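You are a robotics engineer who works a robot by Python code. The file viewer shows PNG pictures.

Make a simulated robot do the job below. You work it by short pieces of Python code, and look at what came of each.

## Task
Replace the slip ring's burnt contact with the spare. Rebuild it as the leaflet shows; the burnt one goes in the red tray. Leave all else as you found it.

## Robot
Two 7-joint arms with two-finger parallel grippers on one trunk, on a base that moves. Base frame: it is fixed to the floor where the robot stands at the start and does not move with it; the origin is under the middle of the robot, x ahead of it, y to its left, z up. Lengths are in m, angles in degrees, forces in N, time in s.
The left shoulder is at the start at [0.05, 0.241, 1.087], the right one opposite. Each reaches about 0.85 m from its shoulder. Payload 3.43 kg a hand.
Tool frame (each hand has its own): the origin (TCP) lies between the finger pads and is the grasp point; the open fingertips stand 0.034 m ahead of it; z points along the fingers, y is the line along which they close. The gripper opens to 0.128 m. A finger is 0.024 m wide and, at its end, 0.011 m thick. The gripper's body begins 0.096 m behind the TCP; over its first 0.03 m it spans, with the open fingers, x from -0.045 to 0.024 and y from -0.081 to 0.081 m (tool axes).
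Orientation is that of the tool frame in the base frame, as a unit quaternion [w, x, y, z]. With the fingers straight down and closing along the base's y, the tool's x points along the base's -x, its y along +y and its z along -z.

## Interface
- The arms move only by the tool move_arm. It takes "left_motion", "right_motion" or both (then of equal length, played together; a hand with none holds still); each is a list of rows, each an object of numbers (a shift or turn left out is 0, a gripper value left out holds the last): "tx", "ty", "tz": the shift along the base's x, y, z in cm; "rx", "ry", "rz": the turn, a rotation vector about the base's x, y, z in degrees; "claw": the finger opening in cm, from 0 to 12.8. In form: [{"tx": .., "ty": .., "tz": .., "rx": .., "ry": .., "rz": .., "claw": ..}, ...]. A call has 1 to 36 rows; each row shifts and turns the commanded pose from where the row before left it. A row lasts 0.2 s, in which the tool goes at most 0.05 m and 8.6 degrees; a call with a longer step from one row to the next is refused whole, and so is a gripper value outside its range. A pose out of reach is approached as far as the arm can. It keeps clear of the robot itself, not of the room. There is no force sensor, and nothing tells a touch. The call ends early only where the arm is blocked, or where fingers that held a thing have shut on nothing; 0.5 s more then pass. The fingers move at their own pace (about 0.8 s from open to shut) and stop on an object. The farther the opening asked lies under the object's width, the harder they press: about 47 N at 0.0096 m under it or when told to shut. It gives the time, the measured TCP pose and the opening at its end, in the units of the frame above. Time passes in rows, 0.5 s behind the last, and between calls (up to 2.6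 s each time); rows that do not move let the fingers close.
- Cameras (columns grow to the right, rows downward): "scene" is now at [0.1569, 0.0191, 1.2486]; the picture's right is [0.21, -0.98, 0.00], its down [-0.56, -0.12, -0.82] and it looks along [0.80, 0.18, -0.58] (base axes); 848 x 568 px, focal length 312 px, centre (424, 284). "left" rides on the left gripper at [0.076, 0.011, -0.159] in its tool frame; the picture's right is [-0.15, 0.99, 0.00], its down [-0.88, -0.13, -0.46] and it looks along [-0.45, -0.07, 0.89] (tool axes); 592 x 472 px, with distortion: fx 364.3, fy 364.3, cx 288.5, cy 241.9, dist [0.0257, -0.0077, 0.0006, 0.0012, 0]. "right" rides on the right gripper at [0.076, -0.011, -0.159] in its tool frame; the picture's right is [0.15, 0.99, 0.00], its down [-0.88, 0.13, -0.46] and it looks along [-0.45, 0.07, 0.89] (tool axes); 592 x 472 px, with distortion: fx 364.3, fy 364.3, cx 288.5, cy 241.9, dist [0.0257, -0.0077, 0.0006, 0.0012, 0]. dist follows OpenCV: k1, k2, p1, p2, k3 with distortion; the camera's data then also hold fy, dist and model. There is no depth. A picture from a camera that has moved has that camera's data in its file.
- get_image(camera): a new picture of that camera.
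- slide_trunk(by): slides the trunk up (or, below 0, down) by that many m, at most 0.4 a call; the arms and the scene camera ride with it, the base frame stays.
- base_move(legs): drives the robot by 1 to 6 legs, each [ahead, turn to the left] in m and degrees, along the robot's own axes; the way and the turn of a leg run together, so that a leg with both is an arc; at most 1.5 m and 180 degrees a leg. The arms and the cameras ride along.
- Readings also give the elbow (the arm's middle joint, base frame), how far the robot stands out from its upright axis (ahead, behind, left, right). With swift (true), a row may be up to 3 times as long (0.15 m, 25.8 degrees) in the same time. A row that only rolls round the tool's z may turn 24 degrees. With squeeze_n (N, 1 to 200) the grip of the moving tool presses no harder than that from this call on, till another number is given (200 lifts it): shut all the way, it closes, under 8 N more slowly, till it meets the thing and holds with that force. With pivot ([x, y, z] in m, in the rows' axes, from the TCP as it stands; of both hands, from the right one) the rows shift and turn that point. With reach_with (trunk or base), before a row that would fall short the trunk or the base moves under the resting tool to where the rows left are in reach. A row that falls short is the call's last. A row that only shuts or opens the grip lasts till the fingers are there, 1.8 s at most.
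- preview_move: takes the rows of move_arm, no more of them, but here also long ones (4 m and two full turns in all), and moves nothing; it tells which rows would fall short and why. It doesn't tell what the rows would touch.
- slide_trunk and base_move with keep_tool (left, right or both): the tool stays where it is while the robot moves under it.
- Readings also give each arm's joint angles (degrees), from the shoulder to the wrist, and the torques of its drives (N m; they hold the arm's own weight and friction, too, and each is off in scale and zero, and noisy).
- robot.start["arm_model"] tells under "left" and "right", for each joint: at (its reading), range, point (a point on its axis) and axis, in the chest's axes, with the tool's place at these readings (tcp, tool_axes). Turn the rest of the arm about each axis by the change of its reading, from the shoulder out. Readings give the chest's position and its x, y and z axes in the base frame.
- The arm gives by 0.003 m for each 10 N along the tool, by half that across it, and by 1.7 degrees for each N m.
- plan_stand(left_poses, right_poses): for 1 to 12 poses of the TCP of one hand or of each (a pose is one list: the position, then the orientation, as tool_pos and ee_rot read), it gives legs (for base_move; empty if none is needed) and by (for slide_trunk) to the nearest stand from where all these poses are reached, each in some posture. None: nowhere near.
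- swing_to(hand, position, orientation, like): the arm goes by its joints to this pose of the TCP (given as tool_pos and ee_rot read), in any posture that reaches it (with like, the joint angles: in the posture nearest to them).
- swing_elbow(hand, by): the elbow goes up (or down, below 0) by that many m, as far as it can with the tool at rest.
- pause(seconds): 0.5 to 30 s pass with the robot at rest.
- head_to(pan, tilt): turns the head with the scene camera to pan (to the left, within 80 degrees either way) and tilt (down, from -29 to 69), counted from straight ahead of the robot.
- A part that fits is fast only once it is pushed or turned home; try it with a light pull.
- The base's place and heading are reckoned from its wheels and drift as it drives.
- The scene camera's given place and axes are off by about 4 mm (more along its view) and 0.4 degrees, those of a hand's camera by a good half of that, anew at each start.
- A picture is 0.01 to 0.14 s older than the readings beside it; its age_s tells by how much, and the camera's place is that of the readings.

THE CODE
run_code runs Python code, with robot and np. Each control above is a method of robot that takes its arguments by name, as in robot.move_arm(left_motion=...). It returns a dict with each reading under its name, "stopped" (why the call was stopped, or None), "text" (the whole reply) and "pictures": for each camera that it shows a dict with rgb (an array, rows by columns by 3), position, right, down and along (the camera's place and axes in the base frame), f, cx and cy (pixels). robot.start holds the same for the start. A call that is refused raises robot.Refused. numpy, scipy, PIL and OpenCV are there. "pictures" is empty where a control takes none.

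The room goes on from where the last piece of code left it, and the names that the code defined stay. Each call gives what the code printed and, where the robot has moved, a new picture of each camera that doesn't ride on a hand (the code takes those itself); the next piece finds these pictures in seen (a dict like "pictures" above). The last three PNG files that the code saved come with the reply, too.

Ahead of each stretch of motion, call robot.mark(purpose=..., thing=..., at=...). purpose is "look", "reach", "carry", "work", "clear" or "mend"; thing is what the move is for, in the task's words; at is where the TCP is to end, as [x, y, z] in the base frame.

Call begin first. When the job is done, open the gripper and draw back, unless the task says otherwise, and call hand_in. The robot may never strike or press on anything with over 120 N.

Request:
begin()

```text
The code runs in /workdir/runs/start0.
time_s: 0.0
left_tool_pos: [0.44, -0.014, 0.9333]
left_ee_rot: [0.0, 0.0, 1.0, 0.0]
left_gripper_width: 0.1281
left_joint angles: [98.6, 9.6, -86.1, 86.2, 98.2, -95.8, 77.3]
left_joint torques: [20.76, 1.29, 5.95, -1.34, -0.04, -0.09, -0.08]
left_elbow: [0.3567, 0.2738, 1.1331]
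right_tool_pos: [0.4423, -0.4114, 0.9996]
right_ee_rot: [0.0, 0.0, 1.0, 0.0]
right_gripper_width: 0.1278
right_joint angles: [95.3, 66.1, -69.5, 92.0, -86.7, 115.2, -152.9]
right_joint torques: [9.89, -1.52, 5.45, -0.08, 0.02, -0.05, -0.01]
right_elbow: [0.1917, -0.518, 1.1074]
trunk travel left (down, up): [-0.259, 0.143]
robot x, y, heading: [0.0015, -0.0017, 0.1]
stands out: [0.488, 0.28, 0.329, 0.581]
chest position: [0.0002, 0.001, 1.0856]
chest axes: [[1.0, 0.0, 0.0], [0.0, 1.0, 0.0], [0.0, 0.0, 1.0]]
head pan, tilt: [12.4, 35.3]
at 0 s; pictures: scene
```

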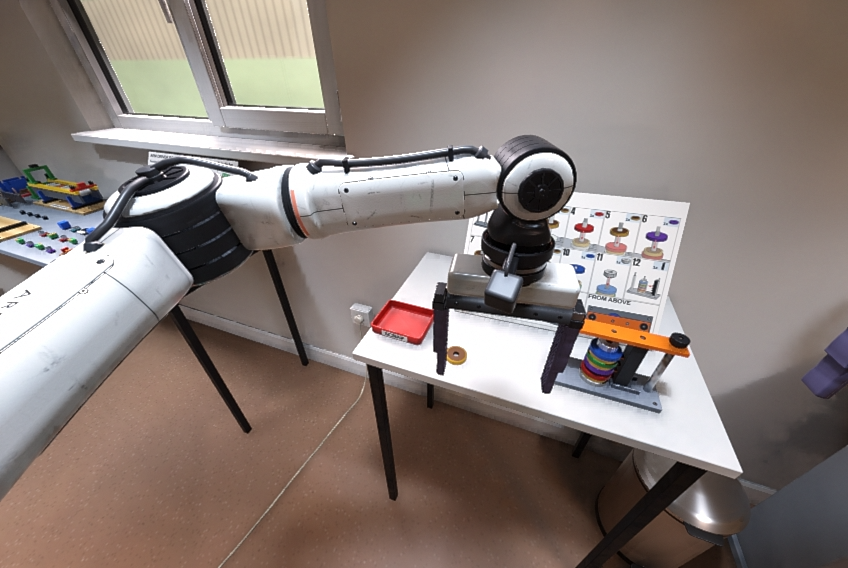

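```python
from PIL import Image
import json
print(robot.start.keys())
print(robot.start['arm_model'])
print(robot.start['text'])
def save(p,name,crop=None,s=1):
    im=Image.fromarray(np.asarray(p['rgb']).astype(np.uint8))
    if crop: im=im.crop(crop)
    if s!=1: im=im.resize((int(im.width*s),int(im.height*s)),Image.LANCZOS)
    im.save(name)
P={}
for c in ['scene','left','right']:
    r=robot.get_image(camera=c)
    P[c]=r['pictures'][c]
    print(c,{k:v for k,v in P[c].items() if k!='rgb'})
save(P['scene'],'a.png',(340,170,760,490),3)
save(P['left'],'b.png',s=2);save(P['right'],'c.png',s=2)
```

```text
dict_keys(['stopped', 'text', 'time_s', 'left_tool_pos', 'left_ee_rot', 'left_gripper_width', 'left_joint angles', 'left_joint torques', 'left_elbow', 'right_tool_pos', 'right_ee_rot', 'right_gripper_width', 'right_joint angles', 'right_joint torques', 'right_elbow', 'trunk travel left (down, up)', 'robot x, y, heading', 'stands out', 'chest position', 'chest axes', 'head pan, tilt', 'pictures', 'arm_model'])
{'left': {'at': [98.64, 9.63, -86.12, 86.2, 98.2, -95.83, 77.28], 'range': [[-66.0, 170.0], [-23.0, 147.0], [-147.0, 147.0], [2.0, 144.0], [-164.0, 164.0], [-115.0, 115.0], [-172.0, 172.0]], 'point': [[0.05, 0.1767, 0.0], [0.05, 0.2411, 0.0], [0.1406, 0.2567, 0.0138], [0.3553, 0.2733, 0.0478], [0.3955, 0.1848, 0.0604], [0.4403, -0.0131, 0.0811], [0.4403, -0.0131, 0.0261]], 'axis': [[0.0, -1.0, 0.0], [-0.1503, 0.0, 0.9886], [-0.9747, -0.1673, -0.1482], [0.1611, -0.0667, -0.9847], [-0.2192, 0.9704, -0.1016], [-0.9754, -0.2203, 0.0001], [0.0001, 0.0, 1.0]], 'slides': [False, False, False, False, False, False, False], 'tcp': [0.4402, -0.0131, -0.1549], 'tool_axes': [[-1.0, -0.0001, 0.0001], [-0.0001, 1.0, 0.0], [-0.0001, 0.0, -1.0]]}, 'right': {'at': [95.28, 66.11, -69.54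, 92.04, -86.67, 115.16, -152.88], 'range': [[-66.0, 170.0], [-23.0, 147.0], [-147.0, 147.0], [2.0, 144.0], [-164.0, 164.0], [-115.0, 115.0], [-172.0, 172.0]], 'point': [[0.05, -0.1768, 0.0], [0.05, -0.2412, 0.0], [0.0875, -0.3262, 0.0035], [0.1914, -0.517, 0.0201], [0.2775, -0.4955, 0.062], [0.4419, -0.4115, 0.1487], [0.4419, -0.4115, 0.0937]], 'axis': [[0.0, -1.0, 0.0], [0.092, 0.0, -0.9958], [0.4033, -0.9143, 0.0373], [-0.4044, -0.1415, 0.9036], [0.806, 0.4118, 0.4253], [-0.455, 0.8905, 0.0001], [0.0, 0.0001, -1.0]], 'slides': [False, False, False, False, False, False, False], 'tcp': [0.4419, -0.4114, -0.0873], 'tool_axes': [[-1.0, 0.0009, 0.0], [0.0009, 1.0, 0.0001], [0.0, 0.0001, -1.0]]}}
time_s: 0.0
left_tool_pos: [0.44, -0.014, 0.9333]
left_ee_rot: [0.0, 0.0, 1.0, 0.0]
left_gripper_width: 0.1281
left_joint angles: [98.6, 9.6, -86.1, 86.2, 98.2, -95.8, 77.3]
left_joint torques: [20.76, 1.29, 5.95, -1.34, -0.04, -0.09, -0.08]
left_elbow: [0.3567, 0.2738, 1.1331]
right_tool_pos: [0.4423, -0.4114, 0.9996]
right_ee_rot: [0.0, 0.0, 1.0, 0.0]
right_gripper_width: 0.1278
right_joint angles: [95.3, 66.1, -69.5, 92.0, -86.7, 115.2, -152.9]
right_joint torques: [9.89, -1.52, 5.45, -0.08, 0.02, -0.05, -0.01]
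right_elbow: [0.1917, -0.518, 1.1074]
trunk travel left (down, up): [-0.259, 0.143]
robot x, y, heading: [0.0015, -0.0017, 0.1]
stands out: [0.488, 0.28, 0.329, 0.581]
chest position: [0.0002, 0.001, 1.0856]
chest axes: [[1.0, 0.0, 0.0], [0.0, 1.0, 0.0], [0.0, 0.0, 1.0]]
head pan, tilt: [12.4, 35.3]
scene {'position': array([0.1569, 0.0191, 1.2486]), 'right': array([ 0.2147, -0.9767,  0.    ]), 'down': array([-0.5643, -0.1241, -0.8162]), 'along': array([ 0.7971,  0.1752, -0.5778]), 'f': 311.7, 'cx': 424.0, 'cy': 284.0, 'age_s': 0.043}
left {'position': array([ 0.3632, -0.0016,  1.0914]), 'right': array([0.1458, 0.9893, 0.0011]), 'down': array([ 0.8806, -0.1303,  0.4556]), 'along': array([ 0.4509, -0.0656, -0.8902]), 'f': 364.3, 'cx': 288.5, 'cy': 241.9, 'fy': 364.3, 'dist': array([ 0.0257, -0.0077,  0.0006,  0.0012,  0.    ]), 'model': 'radial', 'age_s': 0.024}
right {'position': array([ 0.3646, -0.4225,  1.1592]), 'right': array([-1.457e-01,  9.894e-01, -1.000e-04]), 'down': array([0.8809, 0.1297, 0.4552]), 'along': array([ 0.4503,  0.0662, -0.8904]), 'f': 364.3, 'cx': 288.5, 'cy': 241.9, 'fy': 364.3, 'dist': array([ 0.0257, -0.0077,  0.0006,  0.0012,  0.    ]), 'model': 'radial', 'age_s': 0.024}
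at 0 s; pictures: a.png, b.png, c.png
```

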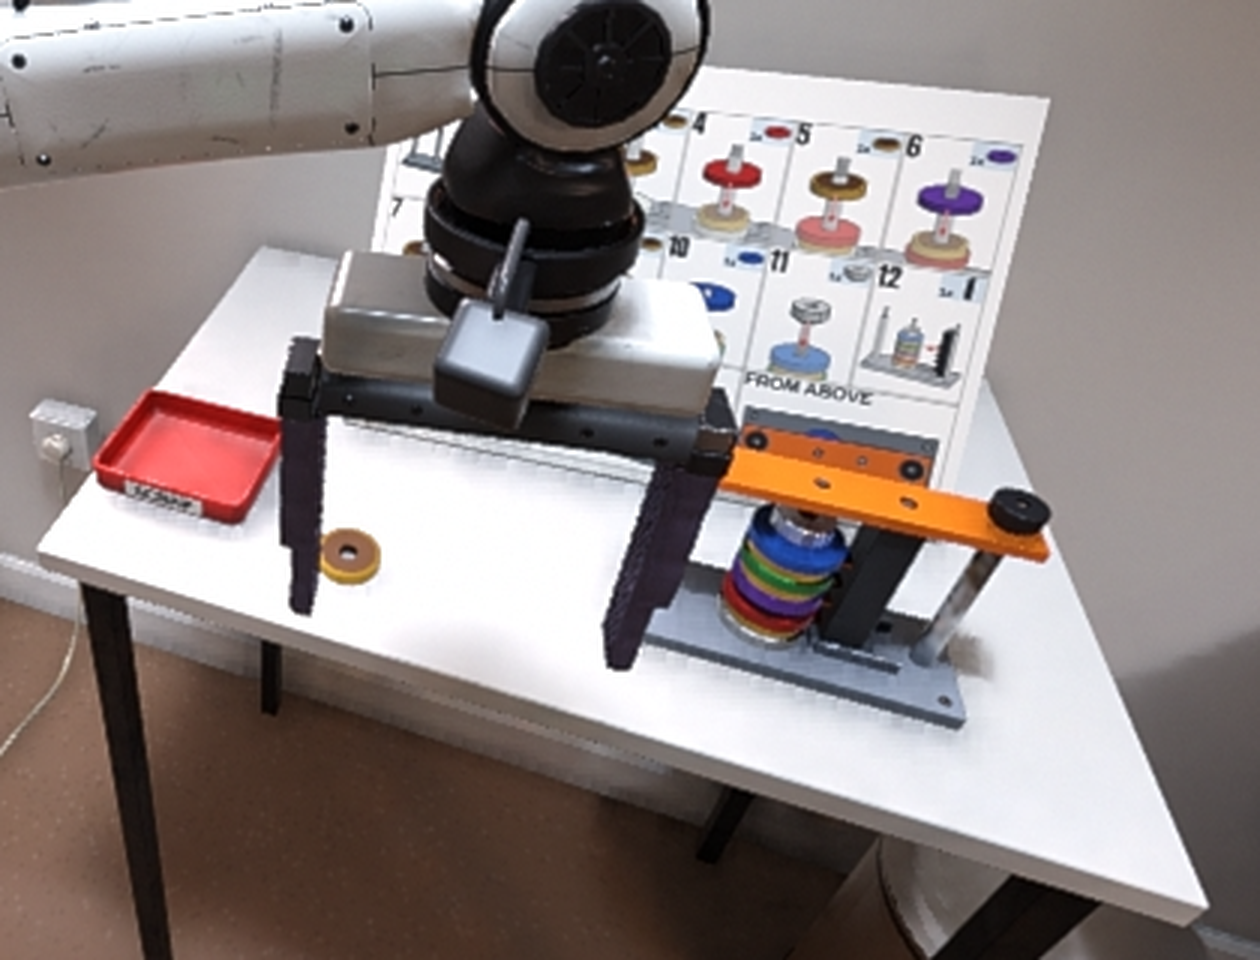

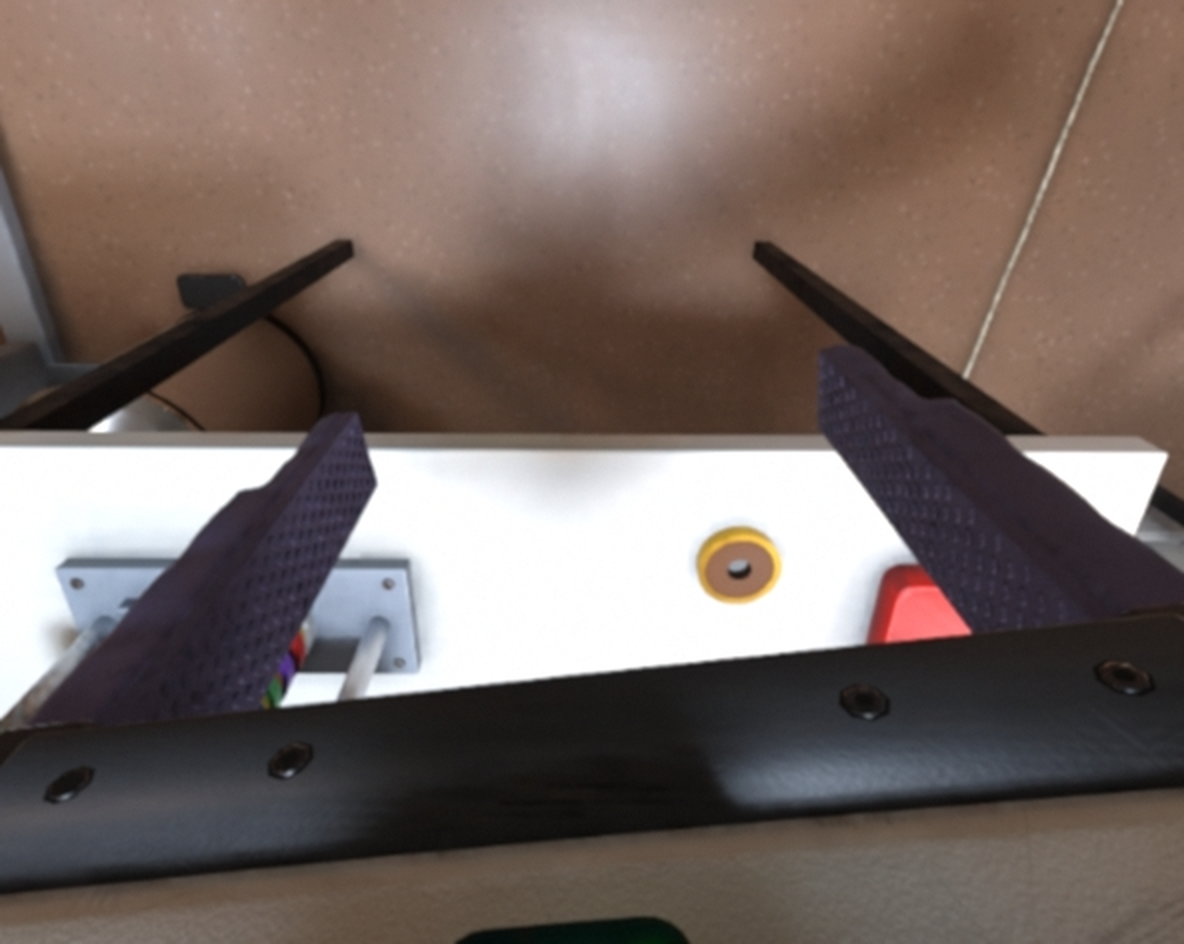

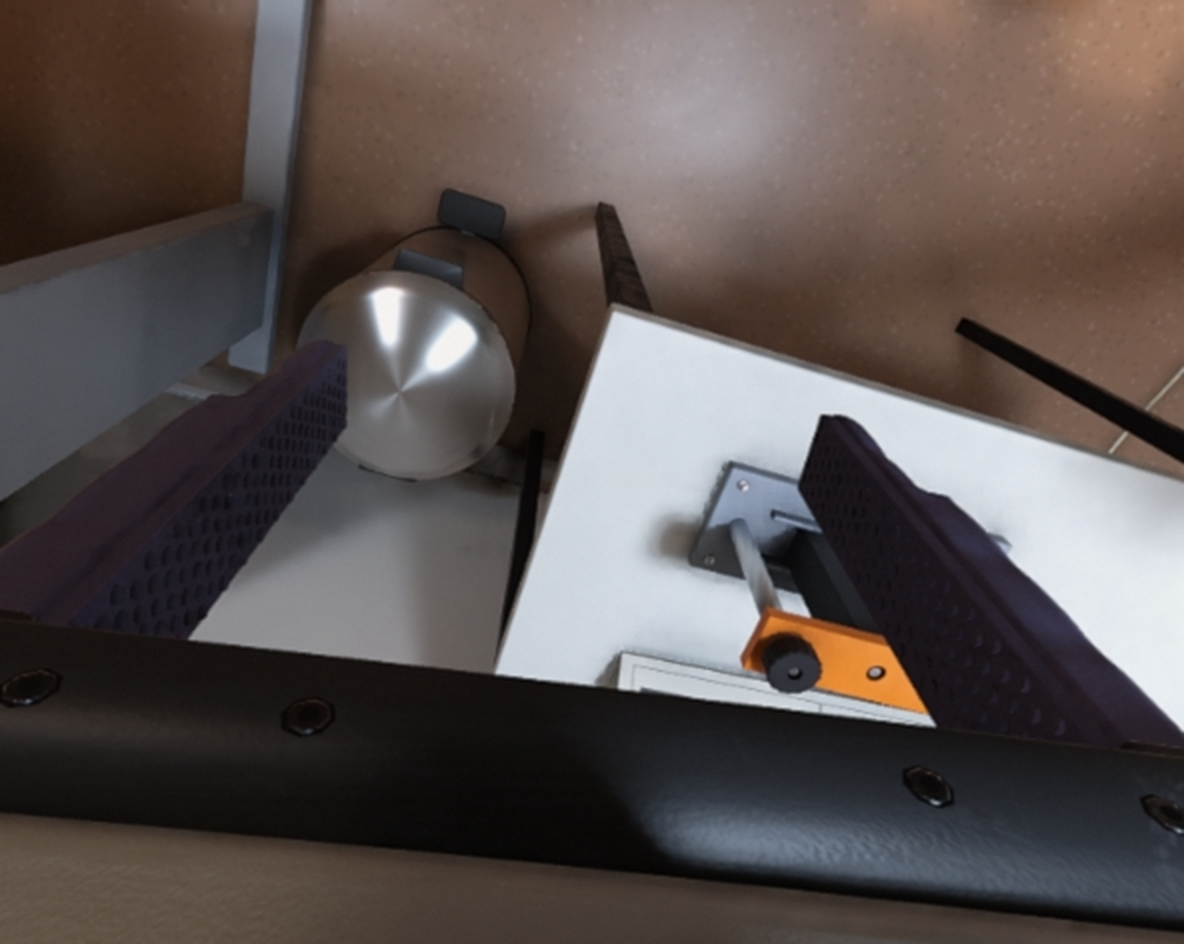

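```python
import cv2
from scipy.spatial.transform import Rotation as Rot
from scipy.optimize import least_squares
np.set_printoptions(precision=4,suppress=True,linewidth=160)
def Kd(p):
    K=np.array([[p['f'],0,p['cx']],[0,p.get('fy',p['f']),p['cy']],[0,0,1.]])
    return K,np.array(p.get('dist',np.zeros(5)),float)
def Rc(p):
    R=np.stack([p['right'],p['down'],p['along']],1).astype(float)
    u,s,vt=np.linalg.svd(R);return u@vt
def ray(p,u,v):
    K,d=Kd(p)
    x=cv2.undistortPoints(np.array([[[u,v]]],float),K,d)[0,0]
    w=Rc(p)@np.array([x[0],x[1],1.]);return np.array(p['position'],float),w/np.linalg.norm(w)
def onz(p,u,v,z):
    o,w=ray(p,u,v);return o+w*(z-o[2])/w[2]
def proj(p,X):
    K,d=Kd(p);X=np.atleast_2d(np.array(X,float))
    Xc=(X-p['position'])@Rc(p)
    return cv2.projectPoints(Xc,np.zeros(3),np.zeros(3),K,d)[0][:,0].squeeze()
def tri(*obs):
    A=np.zeros((3,3));b=np.zeros(3);rs=[]
    for p,u,v in obs:
        o,w=ray(p,u,v);M=np.eye(3)-np.outer(w,w);A+=M;b+=M@o;rs.append((o,M))
    X=np.linalg.solve(A,b)
    return X,[round(float(np.linalg.norm(M@(X-o))),4) for o,M in rs]
S,L,R_=P['scene'],P['left'],P['right']
def sc(x,y): return (340+x/3-.33,170+y/3-.33)
print('spare',tri((S,*sc(348,550)),(L,369.3,284)))
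print('table FL corner',tri((S,*sc(38,548)),(L,583.5,226)))
print('table FR corner',tri((S,*sc(1208,908)),(R_,307,155.5)))
print('knob R',tri((S,*sc(1021,503)),(R_,397.5,336.5)))
print('base screw FR',tri((S,*sc(944,701)),(R_,371.3,242.5),(L,38,291.5)))
print('bar hole',tri((S,*sc(908,502)),(R_,438,336)))
```

```text
spare (array([0.5678, 0.0473, 0.799 ]), [0.0007, 0.0007])
table FL corner (array([0.5476, 0.2523, 0.7747]), [0.0001, 0.0001])
table FR corner (array([ 0.4599, -0.3875,  0.7638]), [0.0026, 0.0026])
knob R (array([ 0.5759, -0.2916,  0.904 ]), [0.0014, 0.0014])
base screw FR (array([ 0.547 , -0.2957,  0.7731]), [0.0039, 0.0008, 0.0034])
bar hole (array([ 0.5817, -0.2462,  0.8892]), [0.0015, 0.0015])
at 0 s; pictures: none, as the robot has not moved
```

```python
rows=[{'tx':-0.4,'ty':3.5,'tz':0.3}]*7
pv=robot.preview_move(left_motion=rows);print(pv['text'])
robot.mark(purpose='look',thing='leaflet and slip ring',at=[0.412,0.231,0.954])
r=robot.move_arm(left_motion=rows);print(r['text'])
r=robot.head_to(pan=-12,tilt=35);print(r['text'])
S=robot.get_image(camera='scene')['pictures']['scene']
save(S,'a.png',(260,140,600,440),4)
```

```text
every row is in reach
time_s: 1.9
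left_tool_pos: [0.4114, 0.2312, 0.9542]
left_ee_rot: [-0.001, 0.001, 1.0, -0.001]
left_gripper_width: 0.1281
left_joint angles: [98.9, 52.9, -81.4, 111.7, 101.1, -102.3, 60.4]
left_joint torques: [16.77, -0.54, 5.38, -1.92, -0.09, -0.17, -0.01]
left_elbow: [0.2496, 0.4752, 1.1205]
right_tool_pos: [0.4423, -0.4117, 0.9994]
right_ee_rot: [0.0, 0.0, 1.0, 0.0]
right_gripper_width: 0.1278
right_joint angles: [95.3, 66.1, -69.5, 92.0, -86.6, 115.2, -152.9]
right_joint torques: [10.11, -1.83, 5.4, 0.16, -0.02, -0.02, 0.02]
right_elbow: [0.1917, -0.518, 1.1074]
left joints allow a turn about the tool's z of: [230.0, -110.0]
trunk travel left (down, up): [-0.259, 0.143]
robot x, y, heading: [0.0015, -0.0017, 0.1]
stands out: [0.488, 0.28, 0.54, 0.581]
chest position: [0.0003, 0.0008, 1.0852]
chest axes: [[1.0, -0.0001, -0.0001], [0.0001, 1.0, 0.0002], [0.0001, -0.0002, 1.0]]
head pan, tilt: [12.4, 35.3]
time_s: 3.2
left_tool_pos: [0.4116, 0.2309, 0.9542]
left_ee_rot: [0.0, 0.0, 1.0, 0.0]
left_gripper_width: 0.1281
left_joint angles: [98.9, 52.6, -81.5, 111.6, 101.0, -102.4, 60.6]
left_joint torques: [16.44, -0.41, 5.73, -1.78, -0.01, -0.08, -0.09]
left_elbow: [0.2521, 0.4745, 1.1232]
right_tool_pos: [0.4423, -0.4114, 0.9996]
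right_ee_rot: [0.0, 0.0, 1.0, 0.0]
right_gripper_width: 0.1278
right_joint angles: [95.3, 66.1, -69.5, 92.0, -86.7, 115.2, -152.9]
right_joint torques: [9.94, -1.46, 5.45, 0.03, 0.0, -0.05, -0.01]
right_elbow: [0.1915, -0.518, 1.1072]
trunk travel left (down, up): [-0.259, 0.143]
robot x, y, heading: [0.0015, -0.0017, 0.1]
stands out: [0.488, 0.28, 0.54, 0.581]
chest position: [0.0002, 0.001, 1.0852]
chest axes: [[1.0, 0.0, 0.0], [0.0, 1.0, 0.0], [0.0, 0.0, 1.0]]
head pan, tilt: [-12.0, 35.0]
at 3 s; pictures: scene, a.png
```

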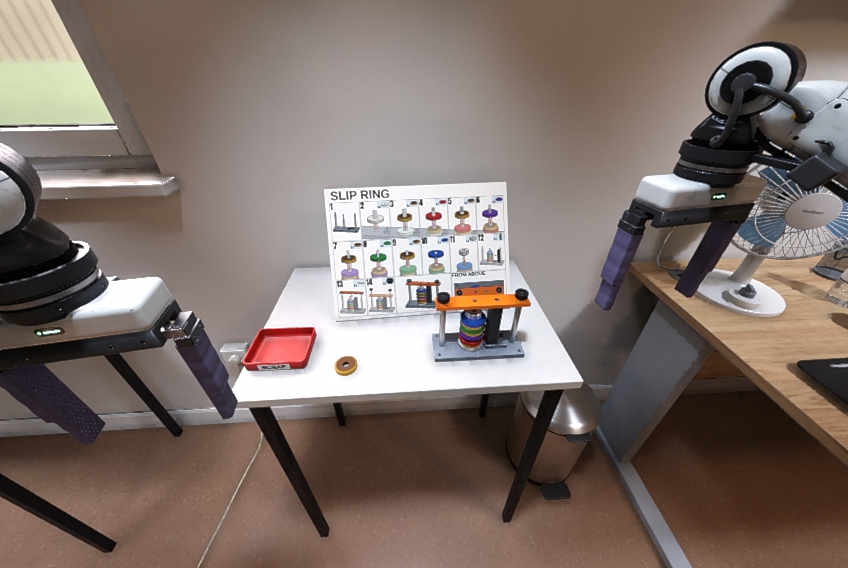

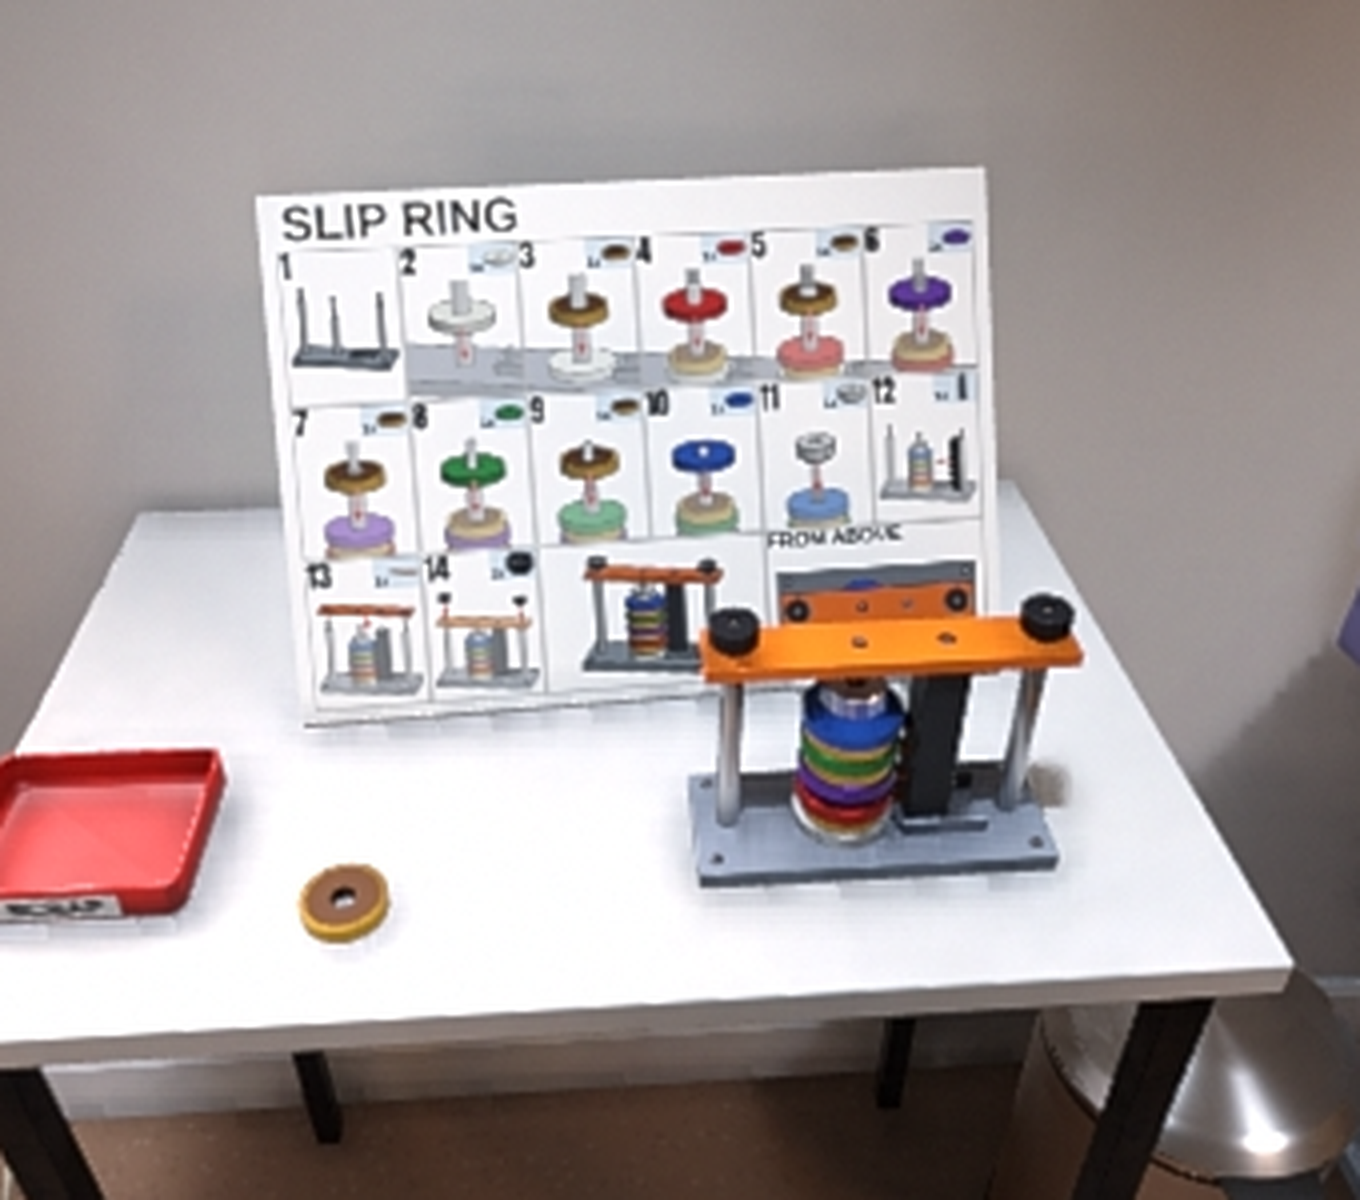

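```python
def avg(cam,n=6):
    ps=[robot.get_image(camera=cam)['pictures'][cam] for _ in range(n)]
    p=dict(ps[-1]);p['rgb']=np.mean([q['rgb'].astype(float) for q in ps],0);return p
S=avg('scene');S1=S
for nm,uv,z in [('desk corner',(630,266),.75),('desk edge',(847,455),.75),('fan base',(740,297),.75),('desk foot',(600,432),0),('desk foot2',(660,565),0),('pedal',(556,494),0),('legFR',(507,520),0),('legFL',(325,535),0),('leaf BL',(336,321),.77),('tblBL',(295,268),.77),('tblBR',(514,260),.77),('tblFR',(583,382),.77),('tray',(280,347),.78),('spare',(345.5,364),.78),('knobL',(443,295),.9),('knobR',(521.5,291),.9)]:
    print(nm,onz(S,*uv,z))
save(S,'a.png',(425,280,535,370),10)
save(S,'b.png',(325,225,510,325),7)
```

```text
desk corner [ 0.8178 -0.8009  0.75  ]
desk edge [ 0.2602 -0.7175  0.75  ]
fan base [ 0.6229 -0.9696  0.75  ]
desk foot [ 0.6995 -0.8837  0.    ]
desk foot2 [ 0.2891 -0.7837  0.    ]
pedal [ 0.5299 -0.5787  0.    ]
legFR [ 0.4939 -0.3753  0.    ]
legFL [0.5792 0.2203 0.    ]
leaf BL [0.7244 0.0666 0.77  ]
tblBL [0.984  0.1867 0.77  ]
tblBR [ 0.894  -0.4531  0.77  ]
tblFR [ 0.4564 -0.3831  0.77  ]
tray [0.6553 0.175  0.78  ]
spare [0.5823 0.0448 0.78  ]
knobL [ 0.6029 -0.1498  0.9   ]
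knobR [ 0.5841 -0.2983  0.9   ]
at 3 s; pictures: a.png, b.png
```

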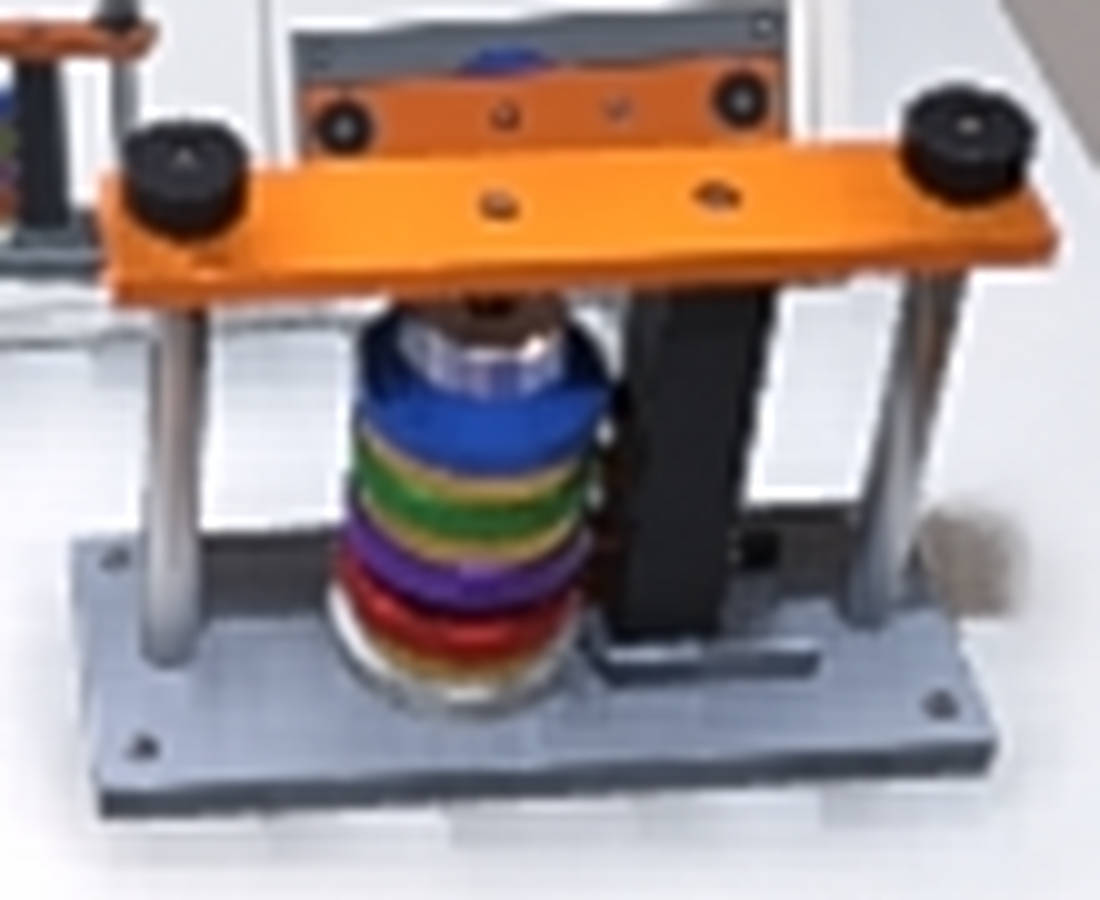

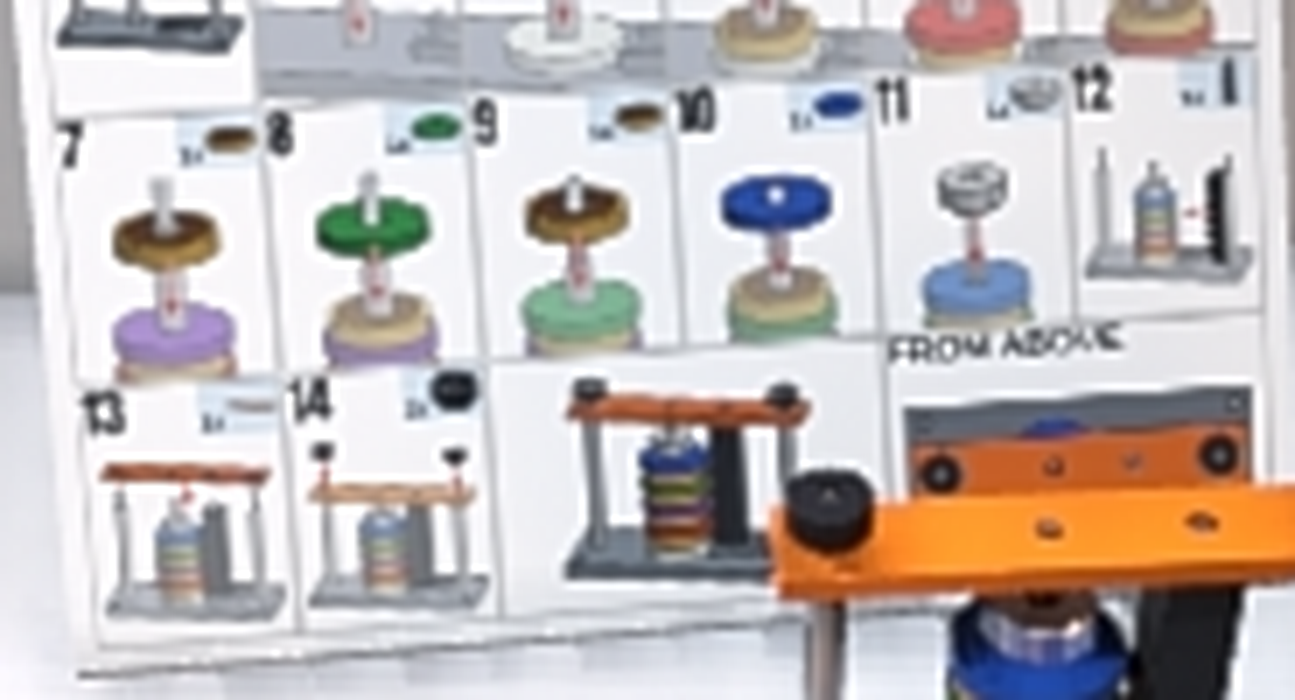

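```python
robot.mark(purpose='reach',thing='slip ring',at=[0.45,-0.535,1.0])
r=robot.base_move(legs=[[0.14,-16]]);print(r['text'])
S=avg('scene');S2=S
print({k:v for k,v in S.items() if k!='rgb'})
c=proj(S,[0.59,-0.22,0.84]);print(c)
save(S,'a.png',(int(c[0]-75),int(c[1]-60),int(c[0]+75),int(c[1]+60)),8)
L2=avg('left');R2=avg('right')
save(L2,'b.png',s=2);save(R2,'c.png',s=2)
```

```text
time_s: 4.8
left_tool_pos: [0.601, 0.09, 0.9537]
left_ee_rot: [-0.001, 0.136, 0.991, 0.0]
left_gripper_width: 0.1281
left_joint angles: [98.9, 52.6, -81.5, 111.5, 101.0, -102.4, 60.5]
left_joint torques: [16.25, 0.11, 5.88, -1.73, -0.02, -0.11, -0.06]
left_elbow: [0.5114, 0.3676, 1.1221]
right_tool_pos: [0.4559, -0.5372, 0.9995]
right_ee_rot: [-0.001, 0.138, 0.99, 0.0]
right_gripper_width: 0.1278
right_joint angles: [95.3, 66.1, -69.5, 91.9, -86.7, 115.2, -152.9]
right_joint torques: [10.13, -1.76, 5.37, 0.05, 0.02, -0.04, -0.02]
right_elbow: [0.1855, -0.5699, 1.1072]
trunk travel left (down, up): [-0.258, 0.143]
robot x, y, heading: [0.1385, -0.0201, -15.8]
stands out: [0.488, 0.28, 0.539, 0.581]
chest position: [0.1405, -0.0203, 1.0863]
chest axes: [[0.9626, -0.2709, 0.0], [0.2709, 0.9626, 0.0002], [0.0, -0.0002, 1.0]]
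head pan, tilt: [-12.0, 35.0]
{'position': array([ 0.2875, -0.0808,  1.2488]), 'right': array([-0.4659, -0.8849, -0.0002]), 'down': array([-0.507 ,  0.2671, -0.8195]), 'along': array([ 0.7252, -0.3817, -0.573 ]), 'f': 311.7, 'cx': 424.0, 'cy': 284.0, 'age_s': 0.026}
[413.1268 372.866 ]
at 5 s; pictures: scene, a.png, b.png, c.png
```

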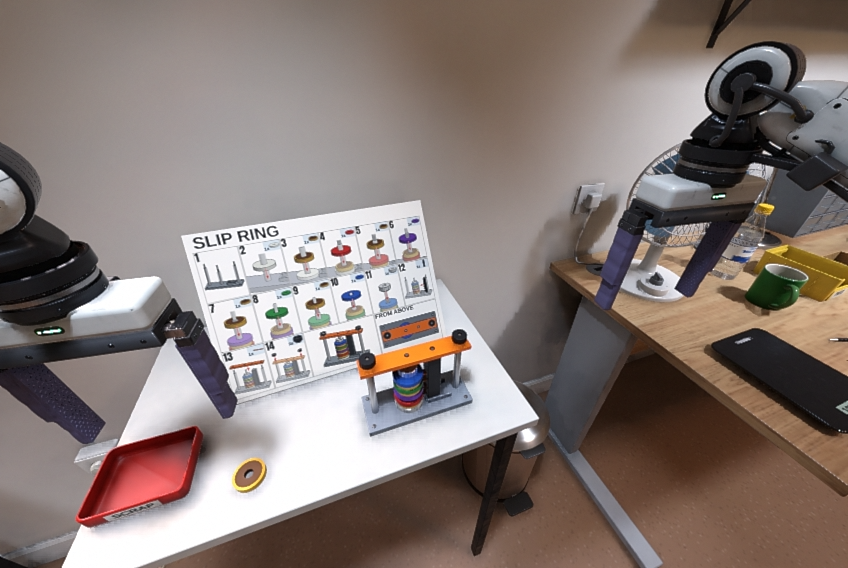

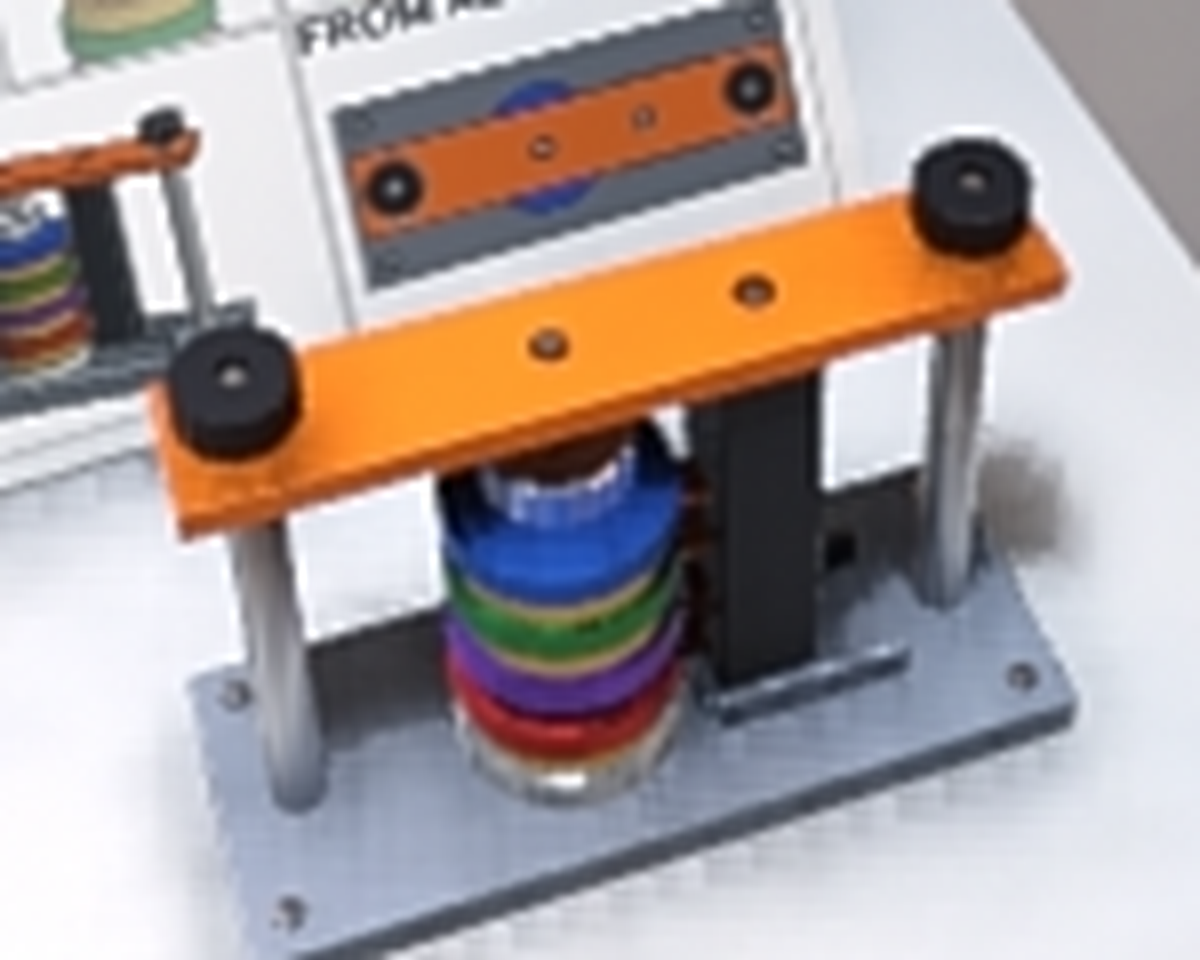

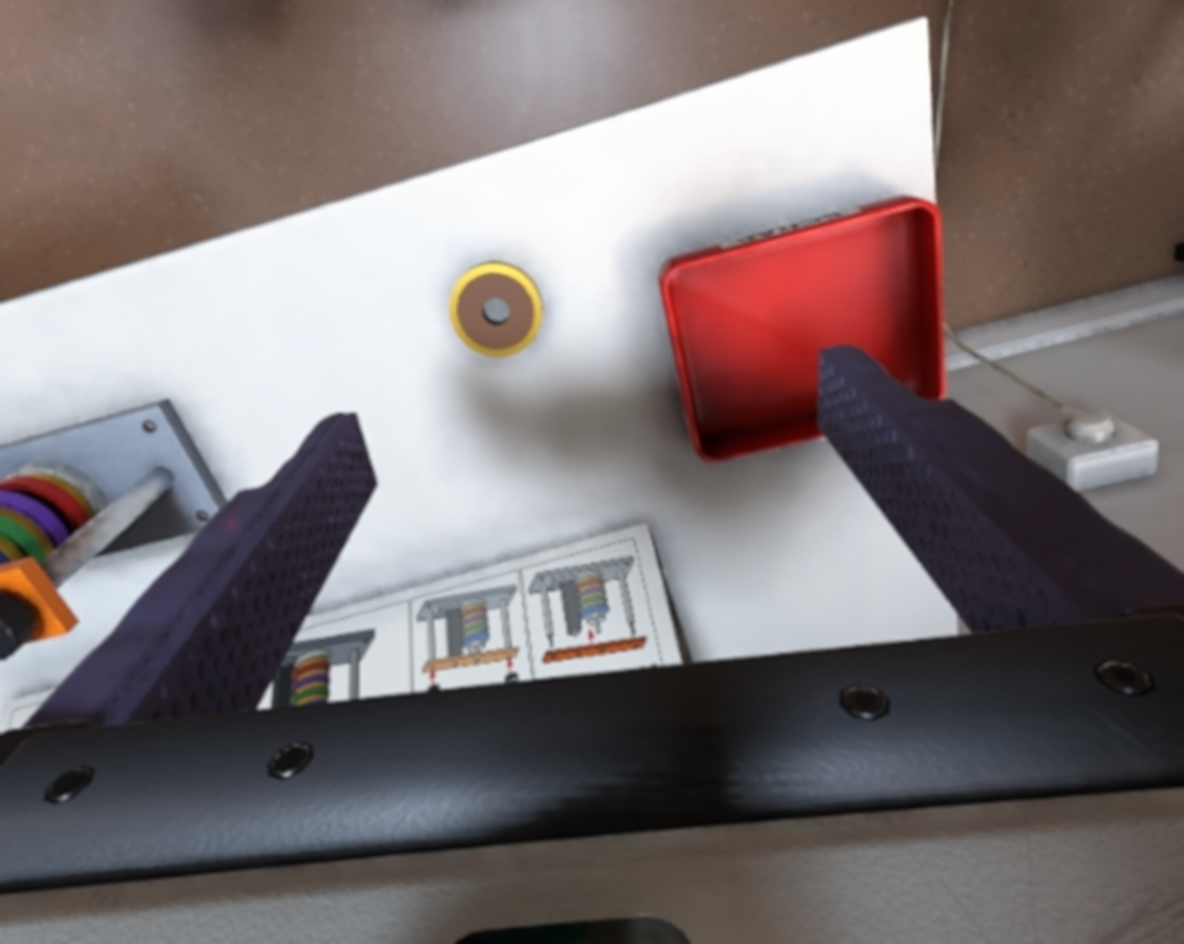

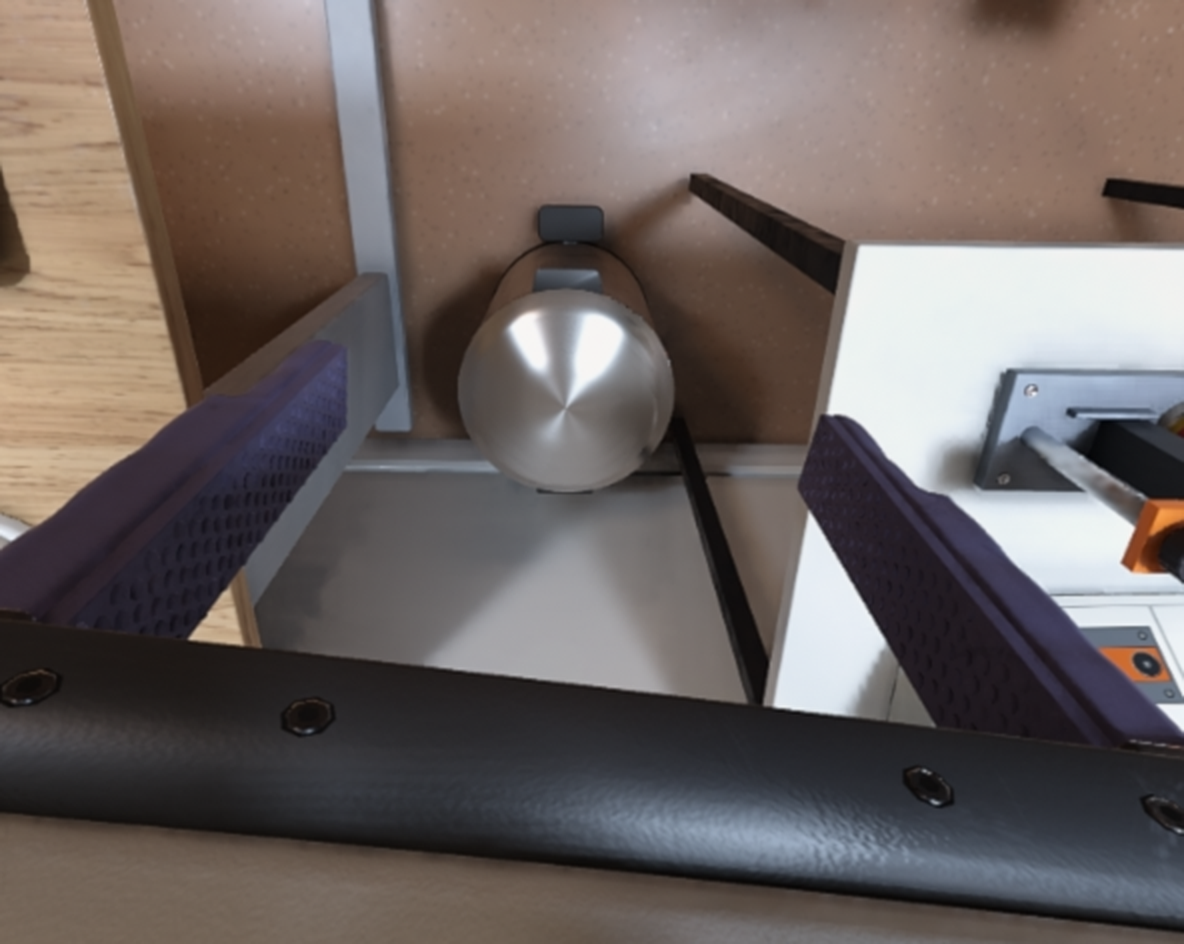

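```python
save(S2,'a.png',(180,195,450,410),5)
im=Image.fromarray(L2['rgb'].astype(np.uint8)).crop((190,260,350,360)).rotate(180).resize((1280,800),Image.LANCZOS);im.save('b.png')
save(L2,'c.png',(0,190,130,340),7)
def z8(x,y): return (338+x/8-.44,312+y/8-.44)
def z10(x,y): return (425+x/10-.45,280+y/10-.45)
def h(x,y): return (x/2-.25,y/2-.25)
print('screwFL',tri((S2,*z8(290,913)),(L2,*h(150,427))))
print('screwBL',tri((S2,*z8(236,694)),(L2,*h(202,516))))
print('screwFR',tri((S2,*z8(1022,676)),(R2,*h(1031,390))))
print('spare',tri((S2,249.5,473),(L2,*h(496,310))))
print('knobL',tri((S2,*z8(233,375)),(S1,*z10(184,156))))
print('knobR',tri((S2,*z8(973,180)),(S1,*z10(968,124)),(P['right'],397.5,336.5)))
print('barFR',tri((S2,*z8(1071,272)),(R2,*h(1157,502))))
print('barFL',tri((S2,*z8(180,520)),(L2,*h(21,567))))
print('tblFR',tri((S2,538,421),(R2,*h(857,245))))
```

```text
screwFL (array([ 0.5752, -0.139 ,  0.7662]), [0.0032, 0.0032])
screwBL (array([ 0.6285, -0.1465,  0.7672]), [0.0029, 0.0029])
screwFR (array([ 0.5475, -0.299 ,  0.7787]), [0.0006, 0.0006])
spare (array([0.5956, 0.0482, 0.7577]), [0.004, 0.004])
knobL (array([ 0.5997, -0.1499,  0.9016]), [0.0011, 0.0011])
knobR (array([ 0.574 , -0.2929,  0.9059]), [0.0013, 0.0009, 0.0011])
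barFR (array([ 0.5564, -0.3067,  0.8901]), [0.0013, 0.0013])
barFL (array([ 0.5867, -0.1341,  0.881 ]), [0.0024, 0.0024])
tblFR (array([ 0.4613, -0.3894,  0.7589]), [0.0004, 0.0004])
at 5 s; pictures: a.png, b.png, c.png
```

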